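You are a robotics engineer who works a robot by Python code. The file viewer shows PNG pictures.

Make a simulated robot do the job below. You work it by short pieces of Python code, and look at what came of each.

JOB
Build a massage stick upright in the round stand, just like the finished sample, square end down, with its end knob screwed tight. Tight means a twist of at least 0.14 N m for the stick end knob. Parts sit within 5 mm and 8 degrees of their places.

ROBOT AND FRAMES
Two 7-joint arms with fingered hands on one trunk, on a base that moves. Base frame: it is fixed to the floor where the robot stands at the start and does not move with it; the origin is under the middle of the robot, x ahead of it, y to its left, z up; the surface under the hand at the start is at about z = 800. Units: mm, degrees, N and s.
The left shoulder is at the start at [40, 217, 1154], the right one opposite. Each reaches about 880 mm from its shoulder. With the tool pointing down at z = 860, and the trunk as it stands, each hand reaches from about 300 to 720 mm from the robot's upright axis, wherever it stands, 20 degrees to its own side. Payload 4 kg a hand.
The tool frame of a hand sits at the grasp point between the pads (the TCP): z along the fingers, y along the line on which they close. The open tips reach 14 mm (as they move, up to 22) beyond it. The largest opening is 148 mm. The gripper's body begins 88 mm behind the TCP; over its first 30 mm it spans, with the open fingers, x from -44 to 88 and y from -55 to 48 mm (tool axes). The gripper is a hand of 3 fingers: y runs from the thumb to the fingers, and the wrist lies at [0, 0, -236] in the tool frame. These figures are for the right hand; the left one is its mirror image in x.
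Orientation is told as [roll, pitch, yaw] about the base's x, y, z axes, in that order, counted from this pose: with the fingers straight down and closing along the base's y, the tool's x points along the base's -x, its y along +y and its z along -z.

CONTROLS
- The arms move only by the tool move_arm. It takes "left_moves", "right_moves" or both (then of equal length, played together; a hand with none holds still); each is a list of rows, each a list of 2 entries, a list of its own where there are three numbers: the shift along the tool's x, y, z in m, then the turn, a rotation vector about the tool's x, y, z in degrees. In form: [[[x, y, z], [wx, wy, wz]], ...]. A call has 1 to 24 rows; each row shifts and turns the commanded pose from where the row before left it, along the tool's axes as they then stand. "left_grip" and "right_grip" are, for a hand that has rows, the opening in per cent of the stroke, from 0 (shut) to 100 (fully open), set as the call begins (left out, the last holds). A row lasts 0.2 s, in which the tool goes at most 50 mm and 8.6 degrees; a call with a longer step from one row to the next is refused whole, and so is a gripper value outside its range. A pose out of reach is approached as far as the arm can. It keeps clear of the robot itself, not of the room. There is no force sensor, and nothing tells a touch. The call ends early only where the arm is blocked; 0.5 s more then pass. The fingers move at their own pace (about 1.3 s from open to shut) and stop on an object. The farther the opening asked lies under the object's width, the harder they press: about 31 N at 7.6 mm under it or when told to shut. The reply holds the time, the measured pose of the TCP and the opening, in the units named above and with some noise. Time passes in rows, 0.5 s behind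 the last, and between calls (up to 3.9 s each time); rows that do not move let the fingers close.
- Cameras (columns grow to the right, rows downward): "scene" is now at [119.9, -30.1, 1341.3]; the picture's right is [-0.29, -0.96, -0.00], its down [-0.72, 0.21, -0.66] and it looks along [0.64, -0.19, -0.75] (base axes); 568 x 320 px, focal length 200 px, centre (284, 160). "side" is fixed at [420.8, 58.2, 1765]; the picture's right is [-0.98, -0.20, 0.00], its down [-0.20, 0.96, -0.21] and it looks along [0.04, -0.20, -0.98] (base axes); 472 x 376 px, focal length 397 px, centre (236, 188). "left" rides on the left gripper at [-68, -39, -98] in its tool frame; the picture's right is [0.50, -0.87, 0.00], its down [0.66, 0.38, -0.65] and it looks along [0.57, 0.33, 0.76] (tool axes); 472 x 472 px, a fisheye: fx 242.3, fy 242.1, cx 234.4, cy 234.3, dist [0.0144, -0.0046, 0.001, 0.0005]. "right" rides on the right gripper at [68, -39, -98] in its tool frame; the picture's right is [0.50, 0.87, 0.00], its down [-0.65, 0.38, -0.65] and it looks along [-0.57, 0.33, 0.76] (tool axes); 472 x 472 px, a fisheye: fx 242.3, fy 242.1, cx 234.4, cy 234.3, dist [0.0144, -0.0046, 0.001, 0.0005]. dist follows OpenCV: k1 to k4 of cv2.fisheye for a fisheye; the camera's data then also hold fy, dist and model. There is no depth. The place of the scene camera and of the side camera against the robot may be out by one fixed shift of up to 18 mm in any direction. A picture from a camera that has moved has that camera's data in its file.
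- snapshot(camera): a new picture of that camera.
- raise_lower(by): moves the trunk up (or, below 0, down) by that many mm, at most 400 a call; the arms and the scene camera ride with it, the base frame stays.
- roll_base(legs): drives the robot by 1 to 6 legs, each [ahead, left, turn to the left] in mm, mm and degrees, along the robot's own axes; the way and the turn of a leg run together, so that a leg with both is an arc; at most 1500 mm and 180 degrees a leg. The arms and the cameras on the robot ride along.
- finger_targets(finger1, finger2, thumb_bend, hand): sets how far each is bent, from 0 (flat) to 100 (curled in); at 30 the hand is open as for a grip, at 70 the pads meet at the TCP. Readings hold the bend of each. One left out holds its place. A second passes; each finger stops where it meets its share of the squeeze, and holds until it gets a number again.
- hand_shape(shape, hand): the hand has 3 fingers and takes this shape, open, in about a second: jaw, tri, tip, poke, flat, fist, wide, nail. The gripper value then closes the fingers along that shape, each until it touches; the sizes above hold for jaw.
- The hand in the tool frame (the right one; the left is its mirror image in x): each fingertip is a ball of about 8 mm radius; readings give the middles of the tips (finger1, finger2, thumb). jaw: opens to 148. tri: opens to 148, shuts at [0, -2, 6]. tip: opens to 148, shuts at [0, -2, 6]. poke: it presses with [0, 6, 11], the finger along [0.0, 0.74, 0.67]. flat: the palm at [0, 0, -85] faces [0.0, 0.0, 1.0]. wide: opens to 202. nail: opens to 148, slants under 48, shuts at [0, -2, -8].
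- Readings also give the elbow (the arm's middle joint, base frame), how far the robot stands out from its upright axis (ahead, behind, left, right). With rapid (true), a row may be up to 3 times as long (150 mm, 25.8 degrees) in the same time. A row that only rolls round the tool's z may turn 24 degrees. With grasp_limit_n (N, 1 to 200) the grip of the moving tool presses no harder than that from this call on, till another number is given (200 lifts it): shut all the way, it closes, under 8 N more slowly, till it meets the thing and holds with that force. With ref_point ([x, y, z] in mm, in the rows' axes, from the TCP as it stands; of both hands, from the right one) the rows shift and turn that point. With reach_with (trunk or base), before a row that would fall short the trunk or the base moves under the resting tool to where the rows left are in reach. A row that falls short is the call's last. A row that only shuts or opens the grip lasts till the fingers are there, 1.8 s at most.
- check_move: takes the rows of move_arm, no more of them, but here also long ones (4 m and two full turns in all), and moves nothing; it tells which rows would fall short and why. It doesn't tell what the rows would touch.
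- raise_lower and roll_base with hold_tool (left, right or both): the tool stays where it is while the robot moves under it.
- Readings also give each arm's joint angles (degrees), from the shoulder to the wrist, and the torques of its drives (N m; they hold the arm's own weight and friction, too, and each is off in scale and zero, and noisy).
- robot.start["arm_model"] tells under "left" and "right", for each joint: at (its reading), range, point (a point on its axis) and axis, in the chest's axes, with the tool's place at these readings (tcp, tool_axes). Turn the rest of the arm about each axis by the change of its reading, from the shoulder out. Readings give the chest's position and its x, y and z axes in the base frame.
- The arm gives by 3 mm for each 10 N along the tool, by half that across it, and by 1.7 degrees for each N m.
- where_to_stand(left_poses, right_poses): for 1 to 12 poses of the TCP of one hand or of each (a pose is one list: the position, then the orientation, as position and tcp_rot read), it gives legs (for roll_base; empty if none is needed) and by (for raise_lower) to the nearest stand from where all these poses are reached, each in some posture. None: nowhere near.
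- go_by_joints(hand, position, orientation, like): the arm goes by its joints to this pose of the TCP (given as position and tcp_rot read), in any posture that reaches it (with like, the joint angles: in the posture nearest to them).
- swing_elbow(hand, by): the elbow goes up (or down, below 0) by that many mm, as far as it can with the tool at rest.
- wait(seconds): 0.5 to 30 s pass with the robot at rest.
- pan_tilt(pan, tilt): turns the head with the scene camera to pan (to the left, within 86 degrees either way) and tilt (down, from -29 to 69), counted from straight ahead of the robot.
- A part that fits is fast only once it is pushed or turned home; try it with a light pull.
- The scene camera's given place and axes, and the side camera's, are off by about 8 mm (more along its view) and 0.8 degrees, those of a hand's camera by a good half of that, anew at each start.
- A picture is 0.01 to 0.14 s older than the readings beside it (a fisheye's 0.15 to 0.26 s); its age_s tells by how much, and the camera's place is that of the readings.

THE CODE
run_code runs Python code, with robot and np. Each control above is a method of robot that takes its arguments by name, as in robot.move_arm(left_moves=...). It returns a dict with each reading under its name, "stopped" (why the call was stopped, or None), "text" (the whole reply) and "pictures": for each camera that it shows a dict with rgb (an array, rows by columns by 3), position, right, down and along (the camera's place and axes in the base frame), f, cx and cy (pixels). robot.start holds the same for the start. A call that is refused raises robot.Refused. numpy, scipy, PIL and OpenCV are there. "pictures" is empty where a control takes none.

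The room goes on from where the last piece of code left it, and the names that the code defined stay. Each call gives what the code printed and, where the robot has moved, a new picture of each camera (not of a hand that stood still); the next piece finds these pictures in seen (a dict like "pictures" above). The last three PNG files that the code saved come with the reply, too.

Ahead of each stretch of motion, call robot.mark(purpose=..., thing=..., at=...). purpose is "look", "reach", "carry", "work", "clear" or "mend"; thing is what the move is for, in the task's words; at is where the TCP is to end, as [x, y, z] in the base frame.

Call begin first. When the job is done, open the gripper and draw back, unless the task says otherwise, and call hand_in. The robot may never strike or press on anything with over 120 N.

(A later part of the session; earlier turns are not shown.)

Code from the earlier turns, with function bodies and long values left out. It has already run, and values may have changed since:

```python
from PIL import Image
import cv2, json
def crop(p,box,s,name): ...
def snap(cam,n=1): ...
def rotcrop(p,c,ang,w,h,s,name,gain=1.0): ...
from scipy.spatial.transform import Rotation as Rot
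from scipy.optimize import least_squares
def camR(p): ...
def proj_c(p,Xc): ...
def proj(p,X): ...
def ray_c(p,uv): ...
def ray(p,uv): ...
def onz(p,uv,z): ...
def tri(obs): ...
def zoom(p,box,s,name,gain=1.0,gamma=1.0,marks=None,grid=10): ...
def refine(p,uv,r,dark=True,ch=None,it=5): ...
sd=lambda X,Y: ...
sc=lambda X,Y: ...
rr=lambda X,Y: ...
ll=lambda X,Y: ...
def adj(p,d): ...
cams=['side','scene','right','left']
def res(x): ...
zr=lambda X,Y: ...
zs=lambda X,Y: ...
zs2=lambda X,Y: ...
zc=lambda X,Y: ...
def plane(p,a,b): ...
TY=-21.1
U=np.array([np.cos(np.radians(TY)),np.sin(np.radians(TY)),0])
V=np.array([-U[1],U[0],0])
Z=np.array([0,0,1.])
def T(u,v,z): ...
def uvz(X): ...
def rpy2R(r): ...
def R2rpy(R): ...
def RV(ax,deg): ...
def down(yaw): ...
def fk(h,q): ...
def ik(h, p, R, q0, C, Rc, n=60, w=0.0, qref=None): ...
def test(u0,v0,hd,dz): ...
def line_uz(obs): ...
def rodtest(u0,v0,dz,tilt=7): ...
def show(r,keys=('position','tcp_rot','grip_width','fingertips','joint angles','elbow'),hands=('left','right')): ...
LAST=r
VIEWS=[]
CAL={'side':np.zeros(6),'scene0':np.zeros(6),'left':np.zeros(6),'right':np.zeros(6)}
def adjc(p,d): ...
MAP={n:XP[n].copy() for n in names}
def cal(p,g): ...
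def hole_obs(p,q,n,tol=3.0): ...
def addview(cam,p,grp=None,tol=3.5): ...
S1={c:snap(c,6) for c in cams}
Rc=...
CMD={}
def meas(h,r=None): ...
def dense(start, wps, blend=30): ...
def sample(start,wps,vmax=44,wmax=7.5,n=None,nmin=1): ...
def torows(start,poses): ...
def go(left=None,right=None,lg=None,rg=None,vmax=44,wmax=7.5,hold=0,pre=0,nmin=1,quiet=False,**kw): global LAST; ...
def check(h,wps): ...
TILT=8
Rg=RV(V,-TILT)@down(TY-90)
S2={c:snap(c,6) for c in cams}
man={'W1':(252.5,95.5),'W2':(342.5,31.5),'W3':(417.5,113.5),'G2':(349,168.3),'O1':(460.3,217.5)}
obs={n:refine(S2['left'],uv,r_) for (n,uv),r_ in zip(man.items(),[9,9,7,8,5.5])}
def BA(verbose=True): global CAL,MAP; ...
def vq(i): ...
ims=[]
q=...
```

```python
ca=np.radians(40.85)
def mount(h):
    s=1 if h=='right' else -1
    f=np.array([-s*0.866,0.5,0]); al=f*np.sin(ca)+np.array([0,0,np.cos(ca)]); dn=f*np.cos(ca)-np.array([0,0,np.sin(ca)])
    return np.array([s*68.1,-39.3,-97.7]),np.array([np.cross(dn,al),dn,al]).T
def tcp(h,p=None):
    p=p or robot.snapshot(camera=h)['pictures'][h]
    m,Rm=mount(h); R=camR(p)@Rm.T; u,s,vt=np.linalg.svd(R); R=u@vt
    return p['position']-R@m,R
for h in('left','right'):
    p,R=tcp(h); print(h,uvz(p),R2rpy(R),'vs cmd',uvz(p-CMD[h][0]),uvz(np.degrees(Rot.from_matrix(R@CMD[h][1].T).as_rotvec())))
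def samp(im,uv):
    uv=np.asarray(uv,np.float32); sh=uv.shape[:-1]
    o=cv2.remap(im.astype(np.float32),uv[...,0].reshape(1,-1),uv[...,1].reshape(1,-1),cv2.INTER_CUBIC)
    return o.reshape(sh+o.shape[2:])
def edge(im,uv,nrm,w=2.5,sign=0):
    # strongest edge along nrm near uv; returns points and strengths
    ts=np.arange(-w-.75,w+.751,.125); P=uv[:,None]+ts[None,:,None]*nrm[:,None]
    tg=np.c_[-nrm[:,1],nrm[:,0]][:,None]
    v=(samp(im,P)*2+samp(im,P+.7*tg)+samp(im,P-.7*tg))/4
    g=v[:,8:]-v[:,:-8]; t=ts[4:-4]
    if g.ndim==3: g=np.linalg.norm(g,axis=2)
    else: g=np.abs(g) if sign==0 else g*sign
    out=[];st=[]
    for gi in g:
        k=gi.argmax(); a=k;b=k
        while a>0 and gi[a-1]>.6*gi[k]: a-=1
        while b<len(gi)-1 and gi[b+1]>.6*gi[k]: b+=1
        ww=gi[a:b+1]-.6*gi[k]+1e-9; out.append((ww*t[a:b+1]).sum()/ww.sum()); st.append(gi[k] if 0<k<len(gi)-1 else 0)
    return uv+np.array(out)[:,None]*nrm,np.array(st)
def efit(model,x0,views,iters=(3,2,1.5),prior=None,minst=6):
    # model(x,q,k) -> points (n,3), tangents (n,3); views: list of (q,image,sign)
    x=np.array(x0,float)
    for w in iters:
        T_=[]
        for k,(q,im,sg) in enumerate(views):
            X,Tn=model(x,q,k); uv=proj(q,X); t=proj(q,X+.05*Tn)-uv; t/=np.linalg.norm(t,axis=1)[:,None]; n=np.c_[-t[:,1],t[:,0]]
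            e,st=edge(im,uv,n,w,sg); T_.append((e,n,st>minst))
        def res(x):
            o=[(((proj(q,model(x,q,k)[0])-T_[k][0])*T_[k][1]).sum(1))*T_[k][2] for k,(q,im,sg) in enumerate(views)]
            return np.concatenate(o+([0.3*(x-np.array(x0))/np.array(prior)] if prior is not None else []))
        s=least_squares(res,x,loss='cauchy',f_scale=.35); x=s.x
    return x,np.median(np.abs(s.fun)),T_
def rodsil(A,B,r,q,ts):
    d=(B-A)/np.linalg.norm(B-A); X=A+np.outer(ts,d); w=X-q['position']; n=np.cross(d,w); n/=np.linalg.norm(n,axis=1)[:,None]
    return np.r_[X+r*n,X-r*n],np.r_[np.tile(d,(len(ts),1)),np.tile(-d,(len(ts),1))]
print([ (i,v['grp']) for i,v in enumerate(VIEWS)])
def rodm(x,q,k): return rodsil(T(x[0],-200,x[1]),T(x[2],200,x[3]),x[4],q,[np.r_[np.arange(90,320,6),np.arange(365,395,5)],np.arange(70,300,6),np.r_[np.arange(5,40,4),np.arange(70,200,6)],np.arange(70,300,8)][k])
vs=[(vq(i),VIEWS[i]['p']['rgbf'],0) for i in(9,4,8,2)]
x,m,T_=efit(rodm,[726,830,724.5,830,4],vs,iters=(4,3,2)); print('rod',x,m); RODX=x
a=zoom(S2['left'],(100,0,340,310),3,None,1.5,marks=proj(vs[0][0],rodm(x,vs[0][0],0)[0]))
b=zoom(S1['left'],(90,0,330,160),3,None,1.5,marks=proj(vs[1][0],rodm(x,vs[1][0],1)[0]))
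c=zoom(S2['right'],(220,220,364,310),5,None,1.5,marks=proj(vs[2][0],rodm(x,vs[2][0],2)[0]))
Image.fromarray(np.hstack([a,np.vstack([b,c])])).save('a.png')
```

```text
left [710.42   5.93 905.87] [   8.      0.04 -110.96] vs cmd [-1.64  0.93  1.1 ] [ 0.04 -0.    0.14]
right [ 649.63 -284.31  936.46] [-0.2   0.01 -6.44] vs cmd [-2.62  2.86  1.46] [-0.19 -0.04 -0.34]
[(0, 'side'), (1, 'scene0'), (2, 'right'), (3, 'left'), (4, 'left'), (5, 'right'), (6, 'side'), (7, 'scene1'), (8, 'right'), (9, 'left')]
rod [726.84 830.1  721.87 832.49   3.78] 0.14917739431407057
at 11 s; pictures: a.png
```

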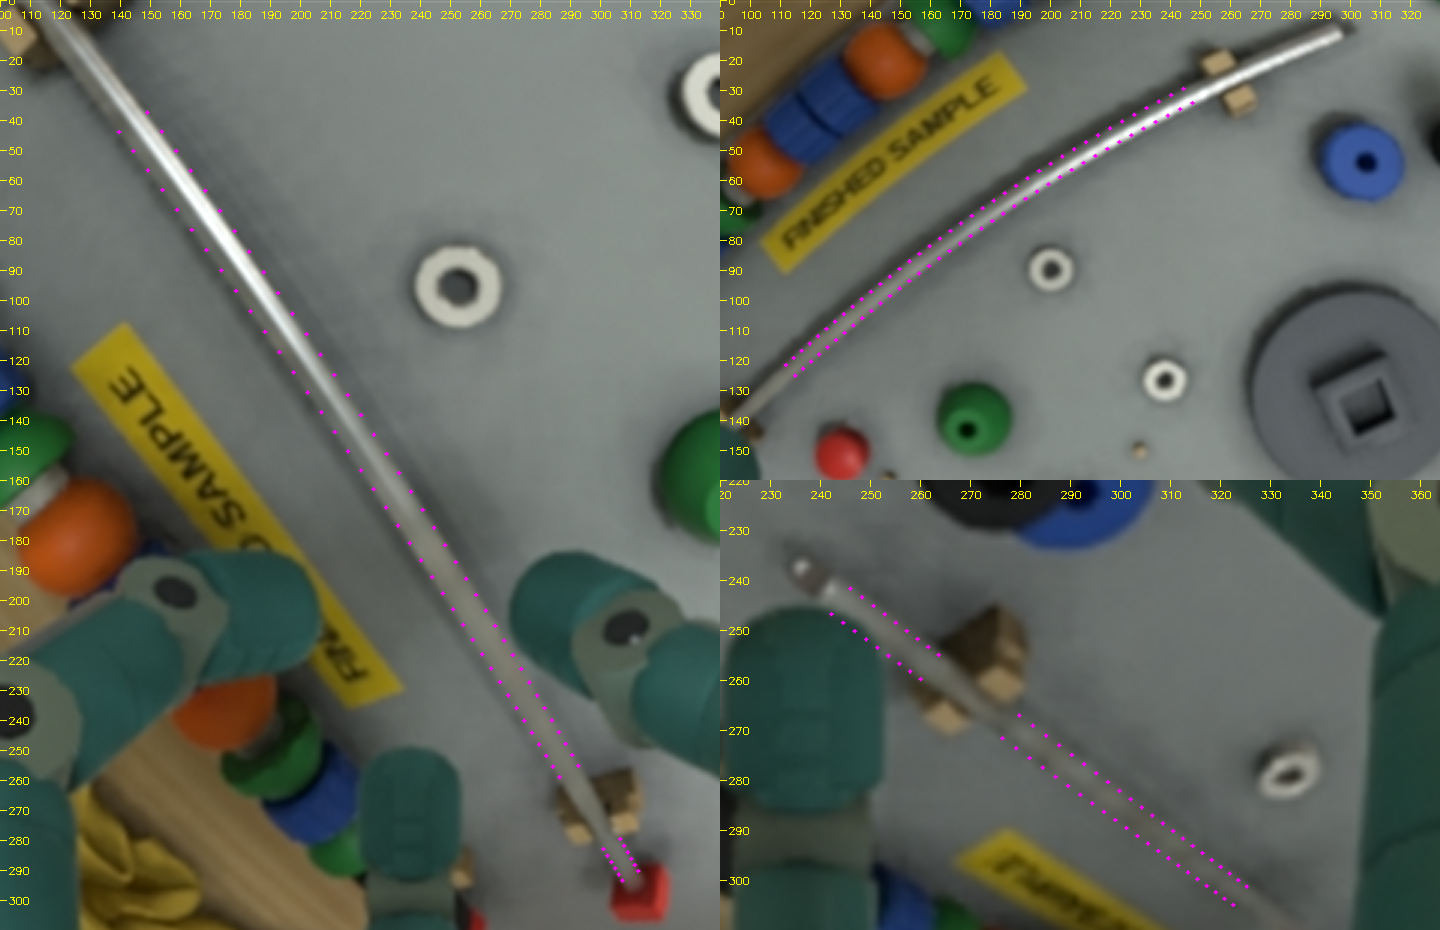

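```python
def boxedges(c,R,hs,q,mode='sil',ts=(-.6,-.3,0,.3,.6)):
    w=R.T@(q['position']-c); X=[];Tn=[]
    for a in range(3):
        b,d=[(1,2),(2,0),(0,1)][a]
        for sb in(-1,1):
            for sd_ in(-1,1):
                vb=sb*w[b]>hs[b]; vd=sd_*w[d]>hs[d]
                if (vb!=vd) or (mode=='all' and vb and vd):
                    for t in ts:
                        p=np.zeros(3); p[a]=t*hs[a]; p[b]=sb*hs[b]; p[d]=sd_*hs[d]; X.append(c+R@p); Tn.append(R[:,a])
    return np.array(X),np.array(Tn)
def red(p): 
    f=p['rgbf']; return 200*(f[...,0]-f[...,1])/(f[...,0]+f[...,1]+20)
TF=np.array([U,V,Z]).T
def sqm(x,q,k): return boxedges(T(*x[:3]),RV(Z,0.5)@TF@RV([0,1,0],x[3]),[x[4],x[5],x[4]],q)
ii=(9,0,1,7,2)
vs=[(vq(i),VIEWS[i]['p']['rgbf'],0) for i in ii]
x,m,T_=efit(sqm,[722.5,208,831,0,10,7],vs,iters=(2.5,2,1.5,1.2)); print('square',x,m); SQX=x
ims=[]
for k,i in enumerate(ii):
    c=proj(vs[k][0],T(*x[:3]))[0]; ims.append(zoom(VIEWS[i]['p'],(c[0]-15,c[1]-15,c[0]+15,c[1]+15),10,None,1.7,marks=proj(vs[k][0],sqm(x,vs[k][0],k)[0]),grid=0)[:299,:299])
def ring(c,R,h,ts):
    X=[];Tn=[]
    for k in range(4):
        Rk=R@RV(Z,90*k)
        for t in ts: X.append(c+Rk@np.array([h,t*h,0])); Tn.append(Rk[:,1])
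    return np.array(X),np.array(Tn)
def sockm(x,q,k):
    c=T(*x[:3]); R=RV(Z,x[3])@TF
    a,b=ring(c,R,x[4],np.linspace(-.7,.7,6)); a2,b2=ring(c,R,x[5],np.linspace(-.8,.8,9))
    an=np.linspace(0,2*np.pi,40,endpoint=False); a3=c+np.c_[np.cos(an),np.sin(an),0*an]*x[6]-Z*x[7]; b3=np.c_[-np.sin(an),np.cos(an),0*an]
    return np.r_[a,a2,a3],np.r_[b,b2,b3]
ii=(2,4,8,0,6)
vs=[(vq(i),VIEWS[i]['p']['rgbf'].mean(2),0) for i in ii]
x,m,T_=efit(sockm,[558.5,-134.5,841.5,0.5,10.8,19.7,50,18],vs,iters=(2.5,2,1.5,1.2),minst=3); print('socket',x,m); SKX=x
im2=[]
for k,i in enumerate(ii):
    c=proj(vs[k][0],T(*x[:3]))[0]; w=45 if k<3 else 25
    im2.append(zoom(VIEWS[i]['p'],(c[0]-w,c[1]-w,c[0]+w,c[1]+w),250/w,None,2.0,0.8,marks=proj(vs[k][0],sockm(x,vs[k][0],k)[0]),grid=0)[:499,:499])
Image.fromarray(np.hstack(ims)).save('a.png'); Image.fromarray(np.hstack(im2[:3])).save('b.png')
```

```text
square [722.84 209.05 829.98  12.08  10.     7.4 ] 0.13011786124732766
socket [ 559.1  -135.03  841.71    0.42   11.07   20.07   54.72   15.39] 0.10053503170347508
at 11 s; pictures: a.png, b.png
```

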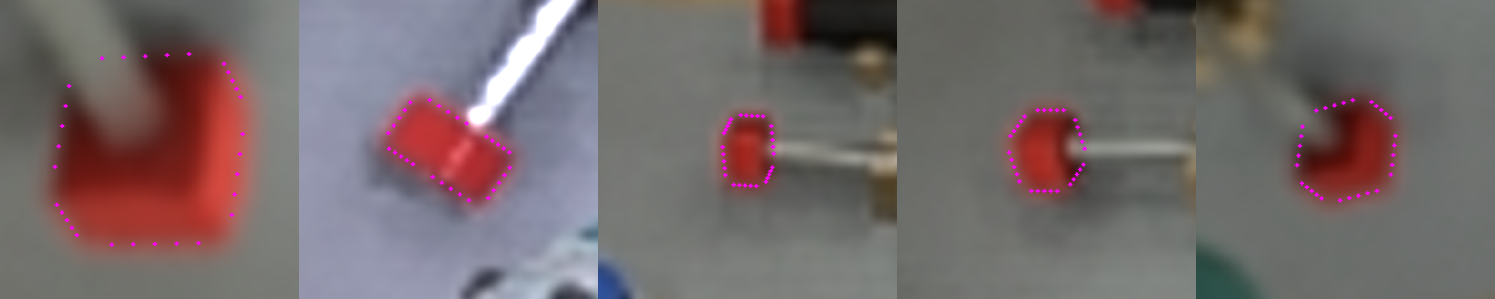

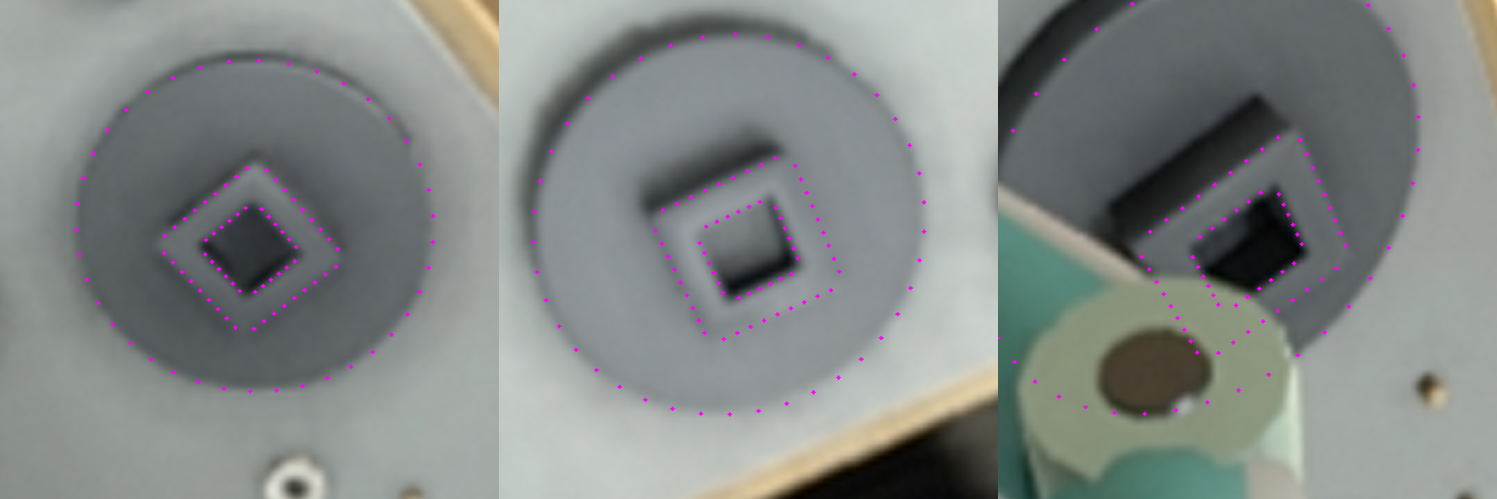

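```python
def smin(h,q):
    x,Rx,pts,axs=fk(h,q); J=np.r_[np.cross(axs,x-pts).T/300,axs.T]; return np.linalg.svd(J)[1][-1]
C=np.array(LAST['chest position'])
def simpath(h,start,wps,q,C,verbose=3):
    n=sample(start,wps); ps=sample(start,wps,n=n)
    for k,(p,R) in enumerate(ps):
        q,e,a,pts=ik(h,p,R,q,C,Rc)
        if k%verbose==0 or k==len(ps)-1: print(k,q.round(),round(e,1),round(a,1),'elbow',uvz(pts[3]).round(),round(smin(h,q),3))
    return q
for dz in(0,140):
  for gv in (5,):
    print('dz',dz)
    Ri=RV(Z,20)@RV(U,-90)@down(TY-90)
    simpath('left',(T(724,gv,836),Rg),[(T(715,gv,900),Rg),(T(559,-129,1070),Ri),(T(559,-129,1035),Ri)],np.array(LAST['left_joint angles']),C+Z*dz)
```

```text
dz 0
0 [  92.   24. -106.   82. -117.   84. -146.] 0.0 0.0 elbow [ 515.  213. 1158.] 0.326
3 [  94.   35.  -96.   96. -111.   80. -138.] 0.0 0.0 elbow [ 486.  273. 1170.] 0.346
6 [  86.   45.  -83.  109. -106.   66. -128.] 0.0 0.0 elbow [ 451.  323. 1134.] 0.311
9 [  74.   51.  -73.  120. -104.   47. -115.] 0.0 0.0 elbow [ 417.  352. 1090.] 0.228
12 [  60.   51.  -64.  130. -114.   27.  -95.] 0.0 0.0 elbow [ 392.  357. 1038.] 0.14
15 [  45.   48.  -59.  131. -127.   17.  -86.] 0.0 0.0 elbow [369. 343. 977.] 0.141
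dz 140
0 [  77.   20. -108.   70. -121.   72. -144.] 0.0 0.0 elbow [ 513.  188. 1207.] 0.28
3 [  79.   33.  -99.   91. -119.   67. -135.] 0.0 0.0 elbow [ 487.  262. 1228.] 0.303
6 [  71.   43.  -88.  104. -114.   52. -128.] 0.0 0.0 elbow [ 443.  315. 1198.] 0.251
9 [  58.   49.  -78.  113. -107.   33. -124.] 0.0 0.0 elbow [ 398.  343. 1159.] 0.166
12 [  45.   49.  -71.  119.  -93.   13. -129.] 0.0 0.0 elbow [ 361.  346. 1115.] 0.064
15 [  23.   41.  -52.  115.  -71.   18. -164.] 0.0 0.0 elbow [ 302.  309. 1031.] 0.14
at 11 s; pictures: none, as the robot has not moved
```

```python
def rebase(h):
    CMD[h]=tcp(h)
for h in('left','right'): rebase(h)
Rg=RV(Z,0.5)@RV(V,-TILT)@down(TY-90)
ROD=T(724.6,12,830.3); pg=ROD-Rg@np.array([0,-3,4.])
robot.mark(purpose='reach',thing='the rod of the massage stick',at=pg.tolist())
r=go(left=[(pg-Rg[:,2]*25,Rg,15),(pg,Rg)],vmax=20)
p,R=tcp('left'); print(uvz(p-pg),R.T@(ROD-p))
a=zoom(snap('left',2),(100,100,380,340),4,'a.png',1.6)
```

```text
left rows 6 at [727.65  10.67 835.  ] err [ 0.63 -1.36  0.32] [ 0.  -0.1 -0.2] w 38.4 q [  91.   25. -107.   81. -117.   82. -145.] elbow [ 514.  215. 1149.] chest z 1151.1 t 12.5
[ 0.   -1.32 -0.76] [ 1.31 -2.9   3.24]
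at 13 s; pictures: scene, left, side, a.png
```

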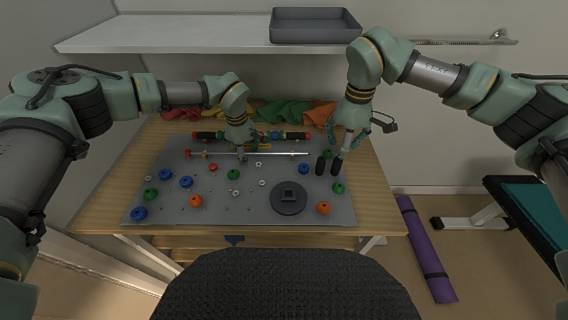

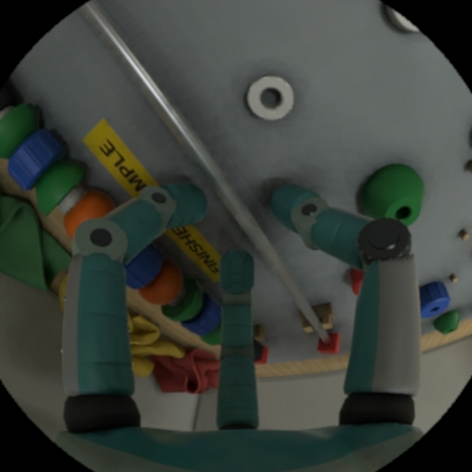

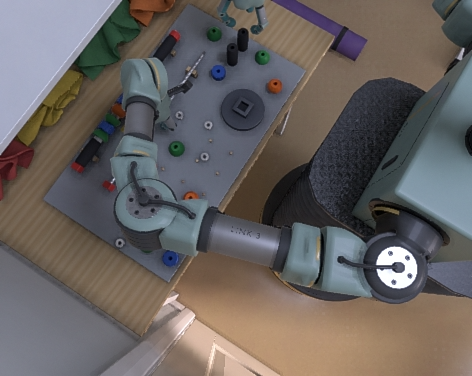

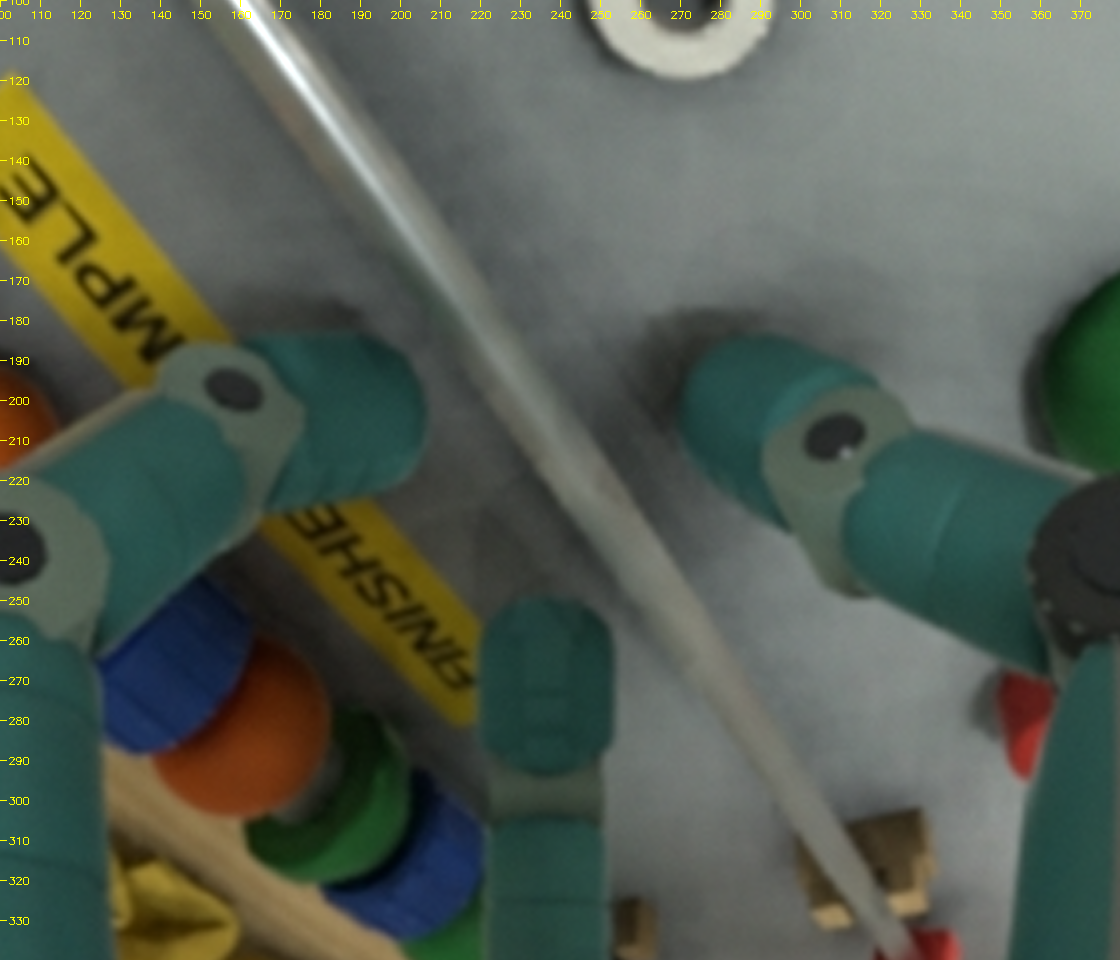

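```python
S3=snap('left',5); addview('left',S3,tol=5)
r=go(left=[],lg=0); show(r,hands=('left',)); print(r['left_bend'])
S4=snap('left',4)
Image.fromarray(np.hstack([zoom(S4,(140,130,340,300),4,None,1.6),zoom(S4,(300,300,368,368),10,None,1.6)])).save('a.png')
```

```text
left {}
left rows 1 at [727.65  10.67 835.1 ] err [ 0.63 -1.36  0.42] [ 0.  -0.2 -0.2] w 8.6 q [  91.   25. -107.   81. -117.   82. -145.] elbow [ 514.  215. 1149.] chest z 1151.1 t 14.4
t 14.4 stopped None base [73.0, -165.8, -21.2] chest [79.9, -169.6, 1151.1]
left uvz [727.65  10.67 835.1 ] rot [8.2, 0.0, -110.8] w 8.6 tips [[-4.7, 3.4, 5.5], [5.3, 3.1, 4.8], [-0.1, -15.6, 5.0]] q [90.8, 24.7, -106.9, 80.9, -117.4, 81.9, -145.2] elbow [ 514.  215. 1149.]
[71.0, 71.0, 65.0]
at 14 s; pictures: scene, left, side, a.png
```

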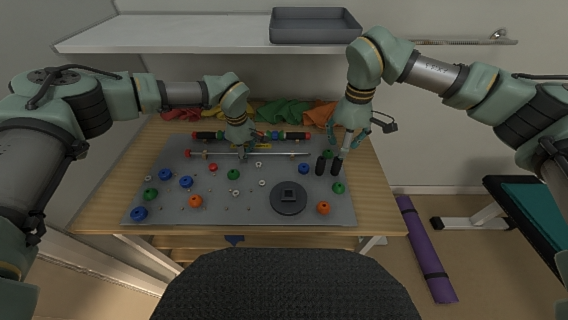

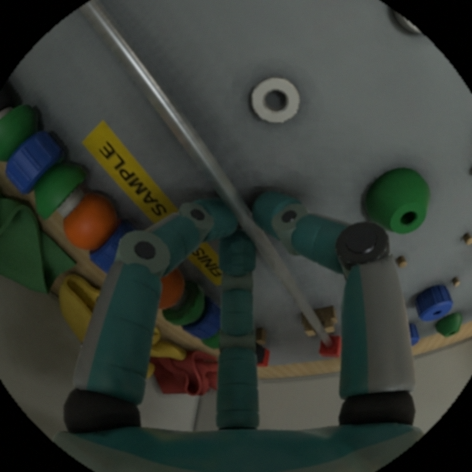

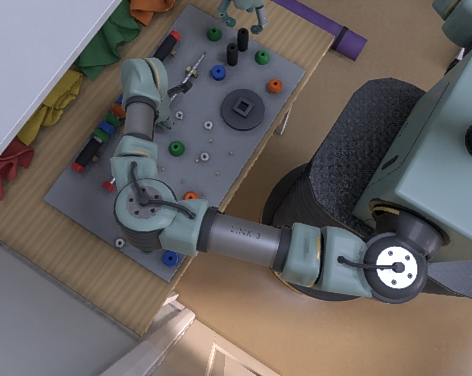

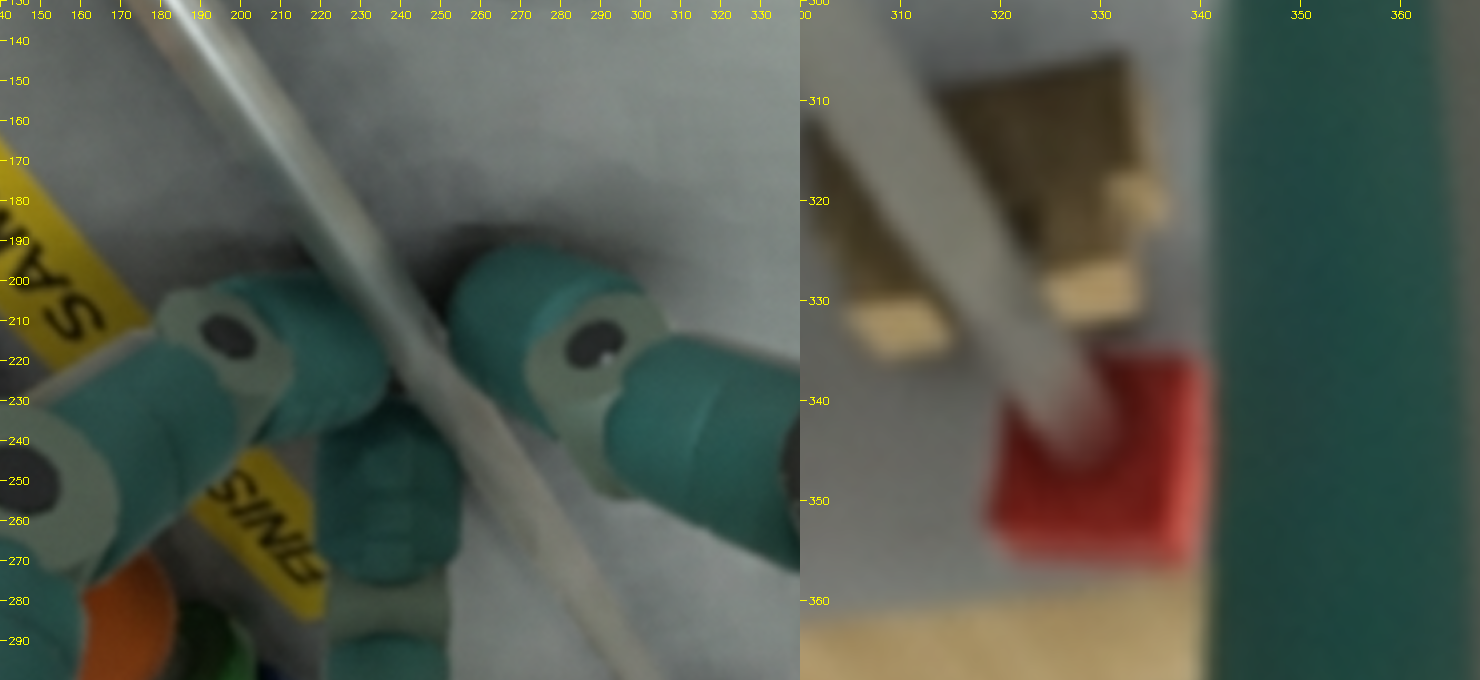

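```python
print('before',uvz(tcp('left',S3)[0]),R2rpy(tcp('left',S3)[1]),'after',uvz(tcp('left',S4)[0]),R2rpy(tcp('left',S4)[1]))
robot.mark(purpose='carry',thing='the rod of the massage stick',at=T(559,-129,1035).tolist())
p,R=CMD['left']
r=go(left=[(p+Z*22,R,10),(p+Z*45-U*15,R)],vmax=14); show(r,hands=('left',))
S5={c:snap(c,4) for c in cams}
Image.fromarray(np.hstack([zoom(S5['left'],(140,130,340,300),4,None,1.6),zoom(S5['left'],(300,300,368,368),10,None,1.6)])).save('a.png')
zoom(S5['scene'],(170,100,350,190),8,'b.png',1.6)
```

```text
before [727.02  10.7  833.92] [   8.04   -0.03 -110.95] after [727.04  10.77 833.94] [   8.09   -0.05 -110.93]
left rows 5 at [712.75  10.38 879.5 ] err [ 0.74 -1.64 -0.18] [-0.1 -0.2 -0.2] w 9.4 q [  94.   27. -104.   87. -119.   87. -145.] elbow [ 505.  228. 1175.] chest z 1157.7 t 15.8
t 15.8 stopped None base [73.0, -165.8, -21.2] chest [80.8, -168.4, 1157.7]
left uvz [712.75  10.38 879.5 ] rot [8.2, -0.1, -110.8] w 9.4 tips [[-3.4, 2.1, 3.9], [4.6, 3.5, 3.8], [0.8, -7.7, 2.1]] q [93.9, 27.2, -104.4, 86.8, -118.7, 87.2, -144.6] elbow [ 505.  228. 1175.]
at 16 s; pictures: scene, left, side, a.png, b.png
```

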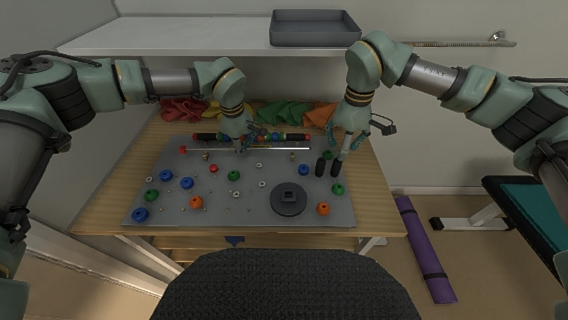

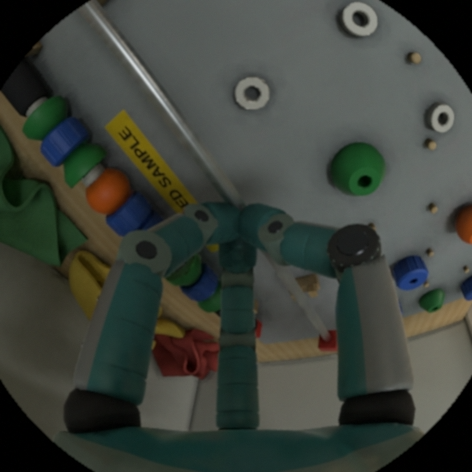

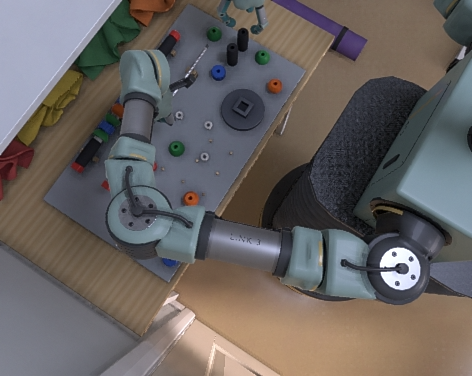

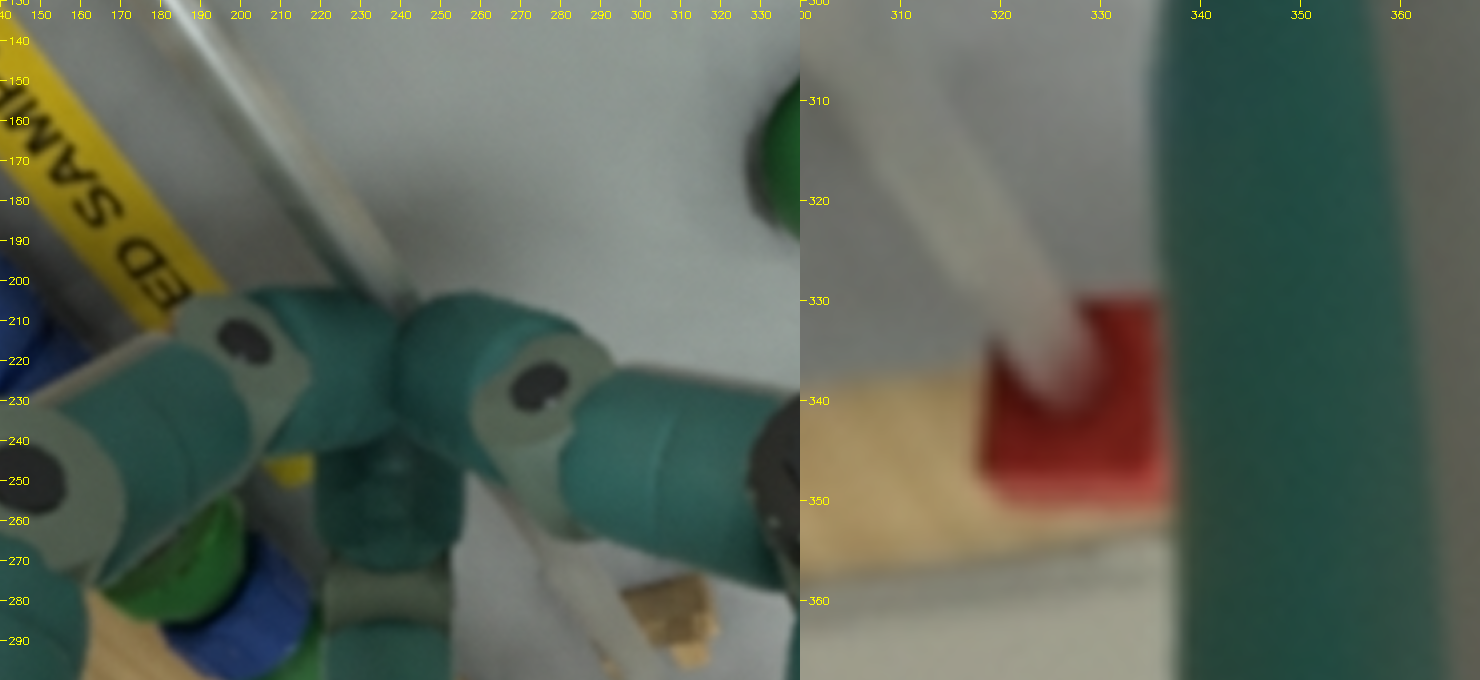

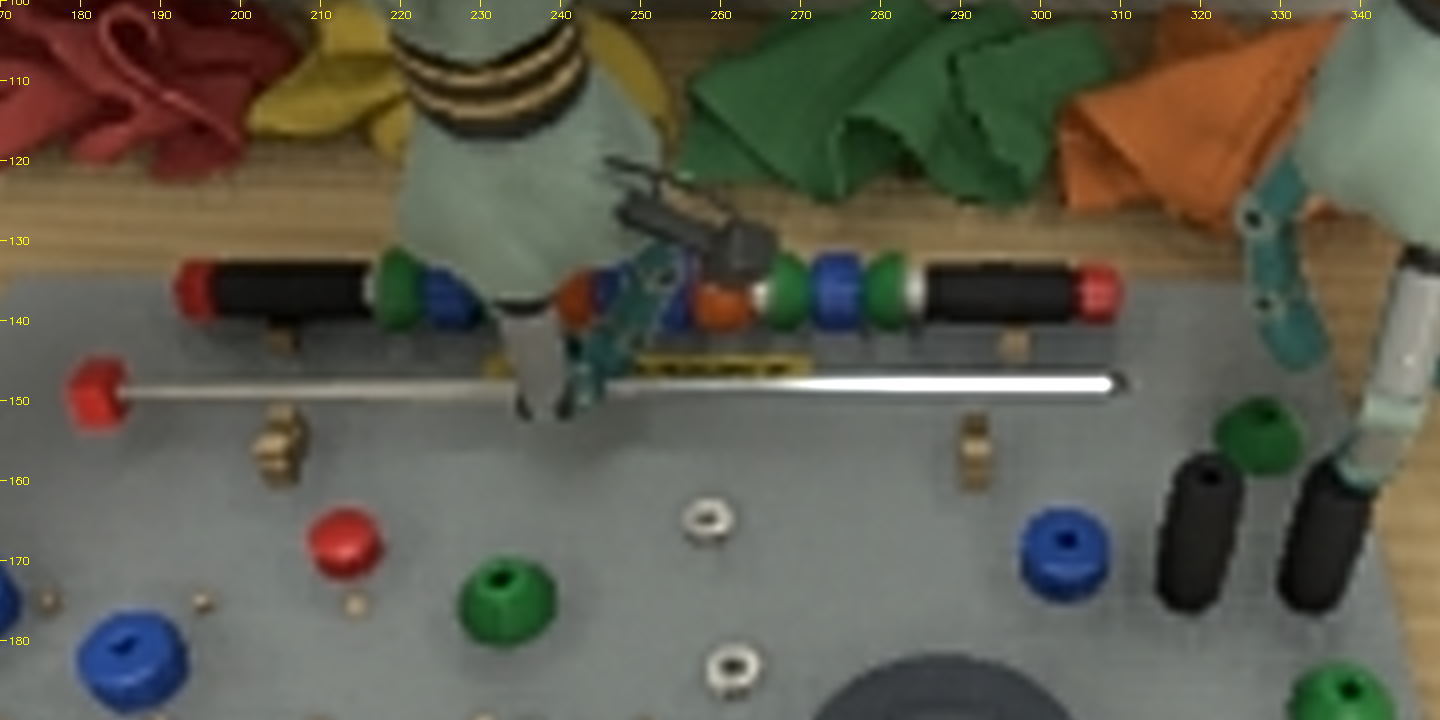

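```python
p,R=tcp('left'); q=cal(S5['right'],'right'); c=proj(q,p)[0]; print(c)
a=zoom(snap('right',8),(c[0]-40,c[1]-40,c[0]+40,c[1]+40),10,None,2.0,.9)
b=zoom(snap('left',8),(190,170,290,270),8,None,2.2,.9)
Image.fromarray(np.hstack([a[:799],b[:799]])).save('a.png')
CAL['scene1']
sq=cal(S5['scene'],'scene1'); print({n:(hole_obs(S5['scene'],sq,n)-proj(sq,MAP[n])[0]).round(1) for n in MAP if hole_obs(S5['scene'],sq,n) is not None})
ql=cal(S5['left'],'left'); qs=cal(S5['side'],'side')
def rodm(x,q,k): return rodsil(p+R@np.array([-200,x[0],x[1]]),p+R@np.array([200,x[2],x[3]]),3.9,q,[np.r_[np.arange(80,185,5),np.arange(260,370,8)],np.r_[np.arange(10,150,8),np.arange(270,370,8)]][k])
vs=[(ql,S5['left']['rgbf'],0),(sq,S5['scene']['rgbf'],0)]
x,m,T_=efit(rodm,[-4,5,-4,8,],vs,iters=(5,4,3,2)); print('rod in tool',x,m)
a=zoom(S5['left'],(80,0,360,360),2.5,None,1.5,marks=proj(ql,rodm(x,ql,0)[0]))
b=zoom(S5['scene'],(170,100,320,250),6,None,1.5,marks=proj(sq,rodm(x,sq,1)[0]))
Image.fromarray(np.hstack([a,b])).save('b.png')
```

```text
[340.91 328.4 ]
{'K1': array([-0.,  0.]), 'G3': array([0. , 0.2]), 'O2': array([0.1, 0.1]), 'B4': array([0.1, 0.2]), 'W2': array([-0.1, -0.2]), 'W3': array([ 0.2, -0.1]), 'G2': array([ 0. , -0.1]), 'B2': array([0.1, 0.1]), 'B1': array([0.2, 0.1]), 'O1': array([-0. , -0.1]), 'G1': array([ 0.1, -0. ]), 'B3': array([-0. , -0.1])}
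rod in tool [11.53 25.1  -9.72  1.48] 0.00656169728889624
at 16 s; pictures: a.png, b.png
```

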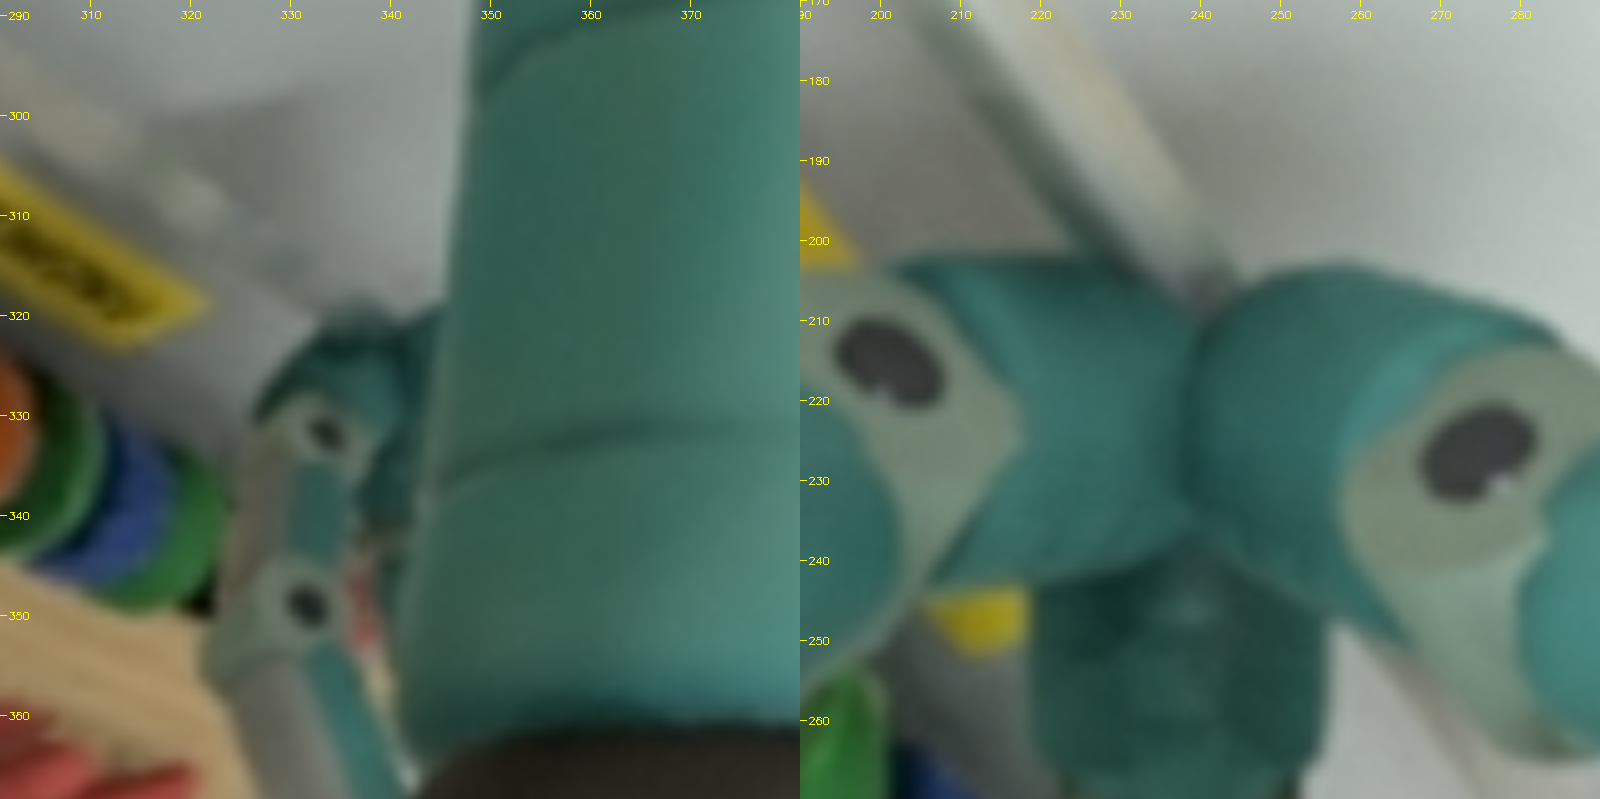

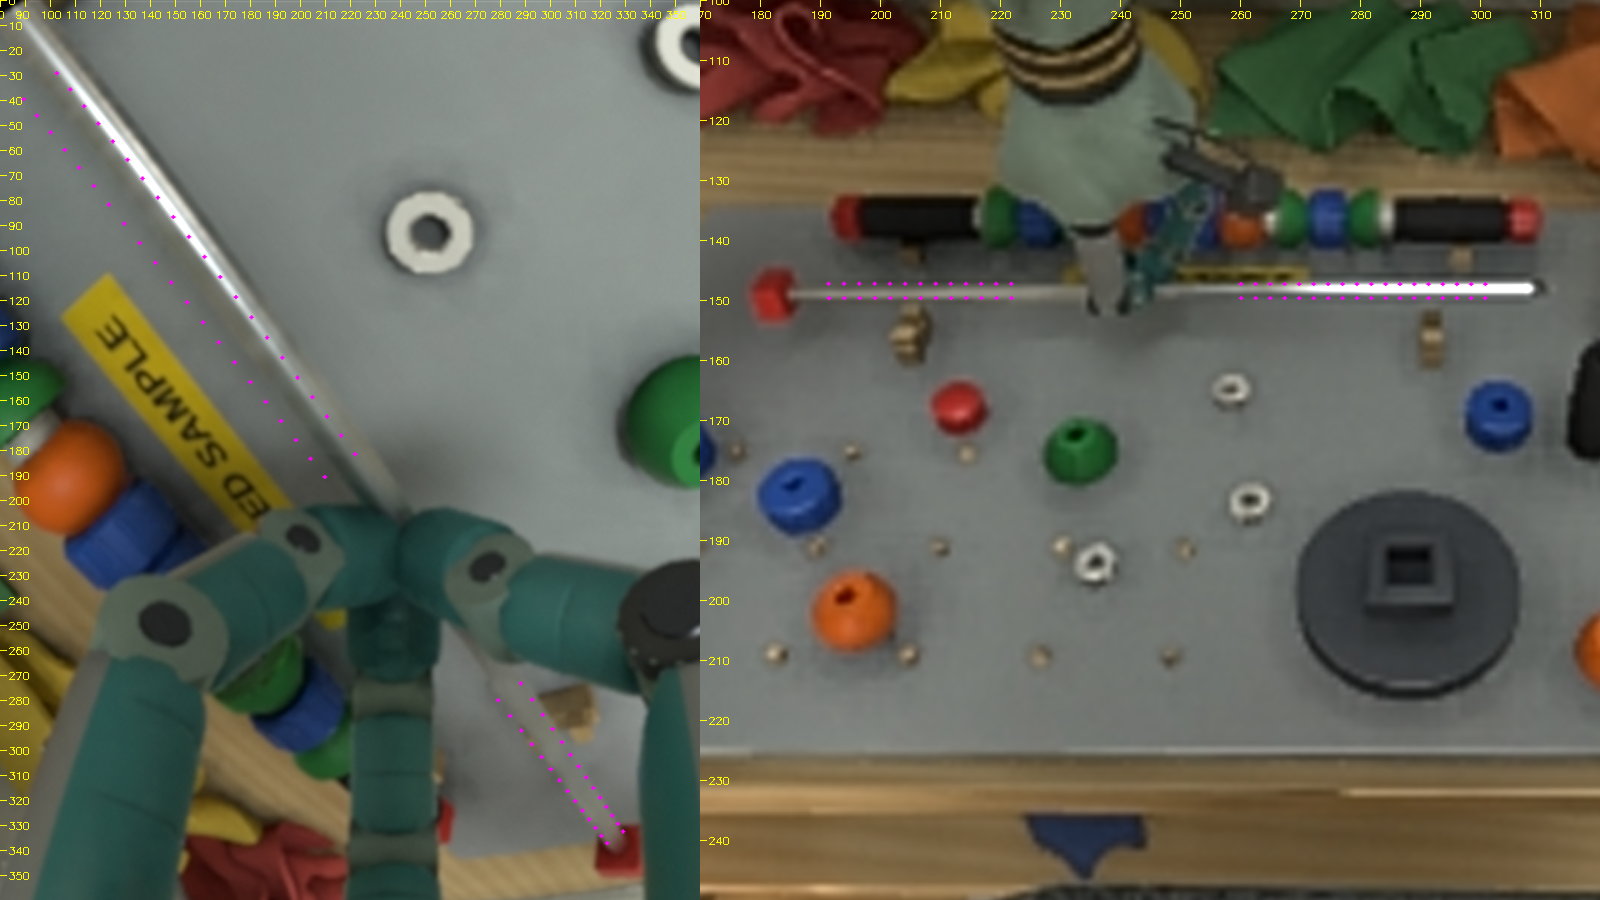

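```python
print(LAST['left_bend'],LAST['left_grip_width'])
def planefit(q,pts):
    d=ray(q,np.array(pts,float)); n=np.linalg.svd(d)[2][-1]; return n,q['position']
def line_in_tool(pl,p,R,xs=(-200,0,200)):
    for x in xs:
        A=np.array([(R.T@n)[1:] for n,c in pl]); b=np.array([n@(c-p-R[:,0]*x) for n,c in pl]); print(x,np.linalg.lstsq(A,b,rcond=None)[0])
pl=[planefit(ql,[(135,66),(185,135),(230,198),(283,276),(326.3,337)]),planefit(sq,[(188,148.85),(225,148.5),(270,148.15),(305,147.9)])]
line_in_tool(pl,p,R)
print('square centre', R.T@(tri([(ql,(328,340.3)),(sq,(182.3,149.2)),(qs,(109.5,186))])[0]-p))
print('tip',R.T@(tri([(sq,(310.5,147.9)),(qs,(207.5,45))])[0]-p))
ims=[zoom(s,(150,90,330,330),3,None,2.0,.9) for s in (S3,S4,S5['left'])]
Image.fromarray(np.hstack(ims)).save('a.png')
zoom(S5['side'],(90,30,230,200),6,'b.png',1.3)
```

```text
[71.0, 71.0, 67.0] 9.4
-200 [-3.73  1.77]
0 [-3.11  7.75]
200 [-2.48 13.73]
square centre [196.83  -6.58  10.66]
tip [-219.3    -5.32   -1.44]
at 16 s; pictures: a.png, b.png
```

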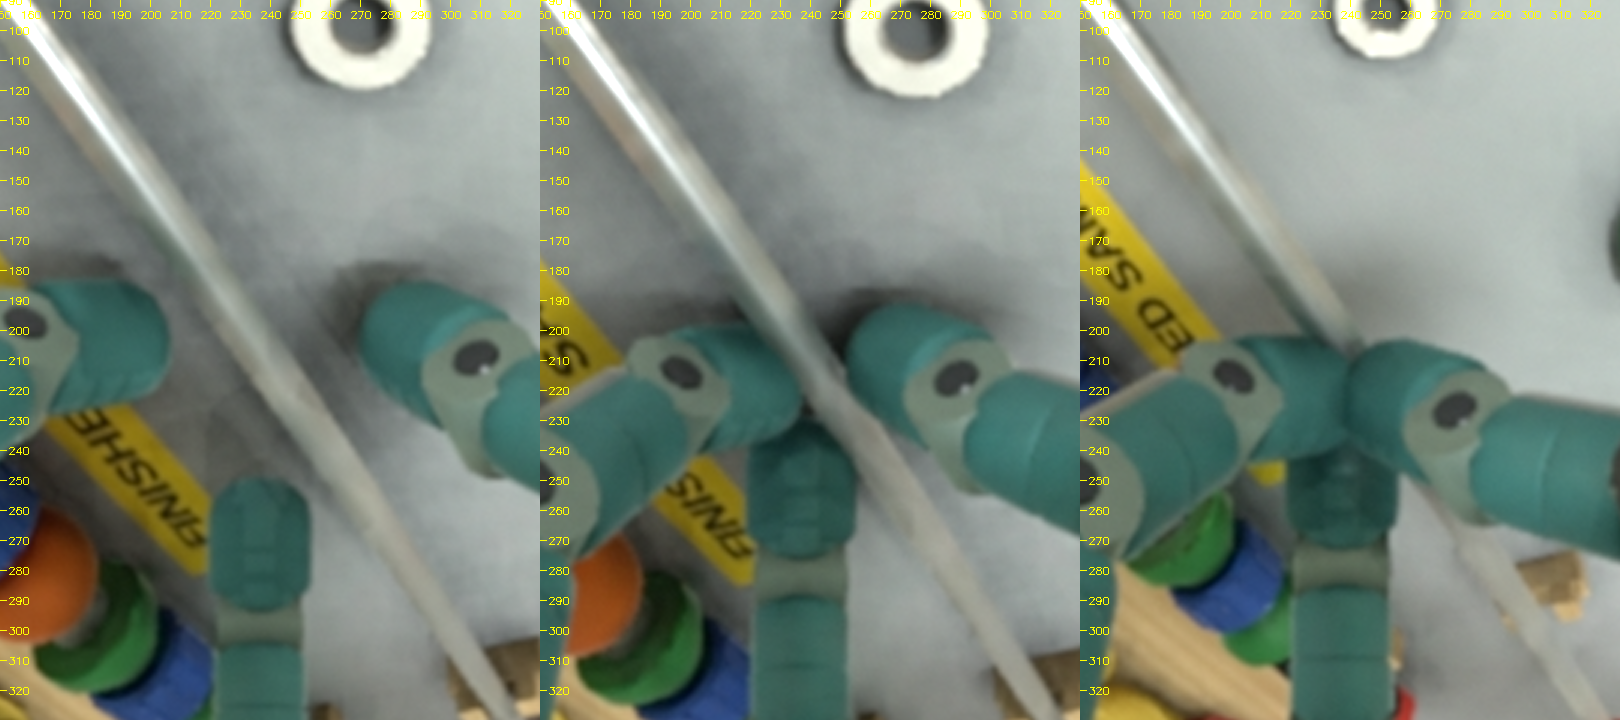

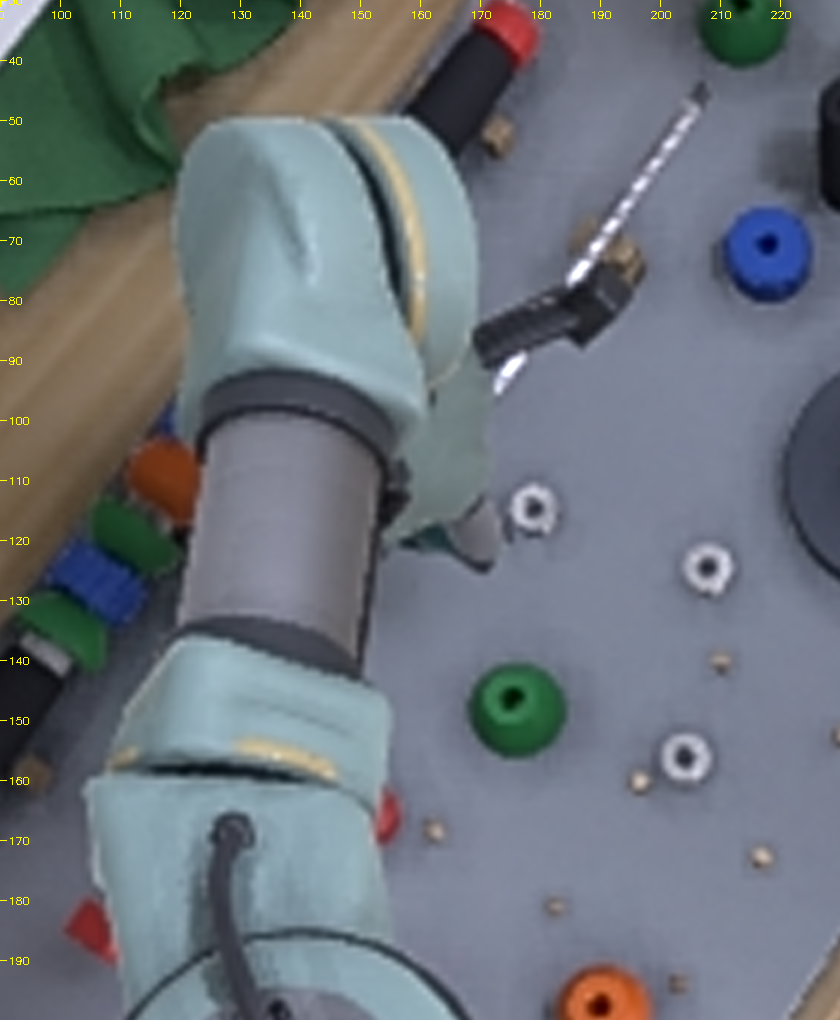

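```python
r=robot.wait(seconds=2); LAST=r; show(r,hands=('left',)); print(r['left_bend'])
S6=snap('left',4)
ims=[zoom(s,(170,150,350,370),4,None,2.0,.9) for s in (S5['left'],S6)]
Image.fromarray(np.hstack(ims)).save('a.png')
```

```text
t 17.8 stopped None base [73.0, -165.8, -21.2] chest [80.7, -168.4, 1157.7]
left uvz [712.51  10.18 879.4 ] rot [8.2, -0.1, -110.8] w 9.4 tips [[-3.4, 2.1, 3.9], [4.6, 3.5, 3.8], [0.8, -7.7, 2.1]] q [93.9, 27.2, -104.4, 86.8, -118.7, 87.2, -144.6] elbow [ 505.  228. 1175.]
[71.0, 71.0, 67.0]
at 18 s; pictures: scene, side, a.png
```

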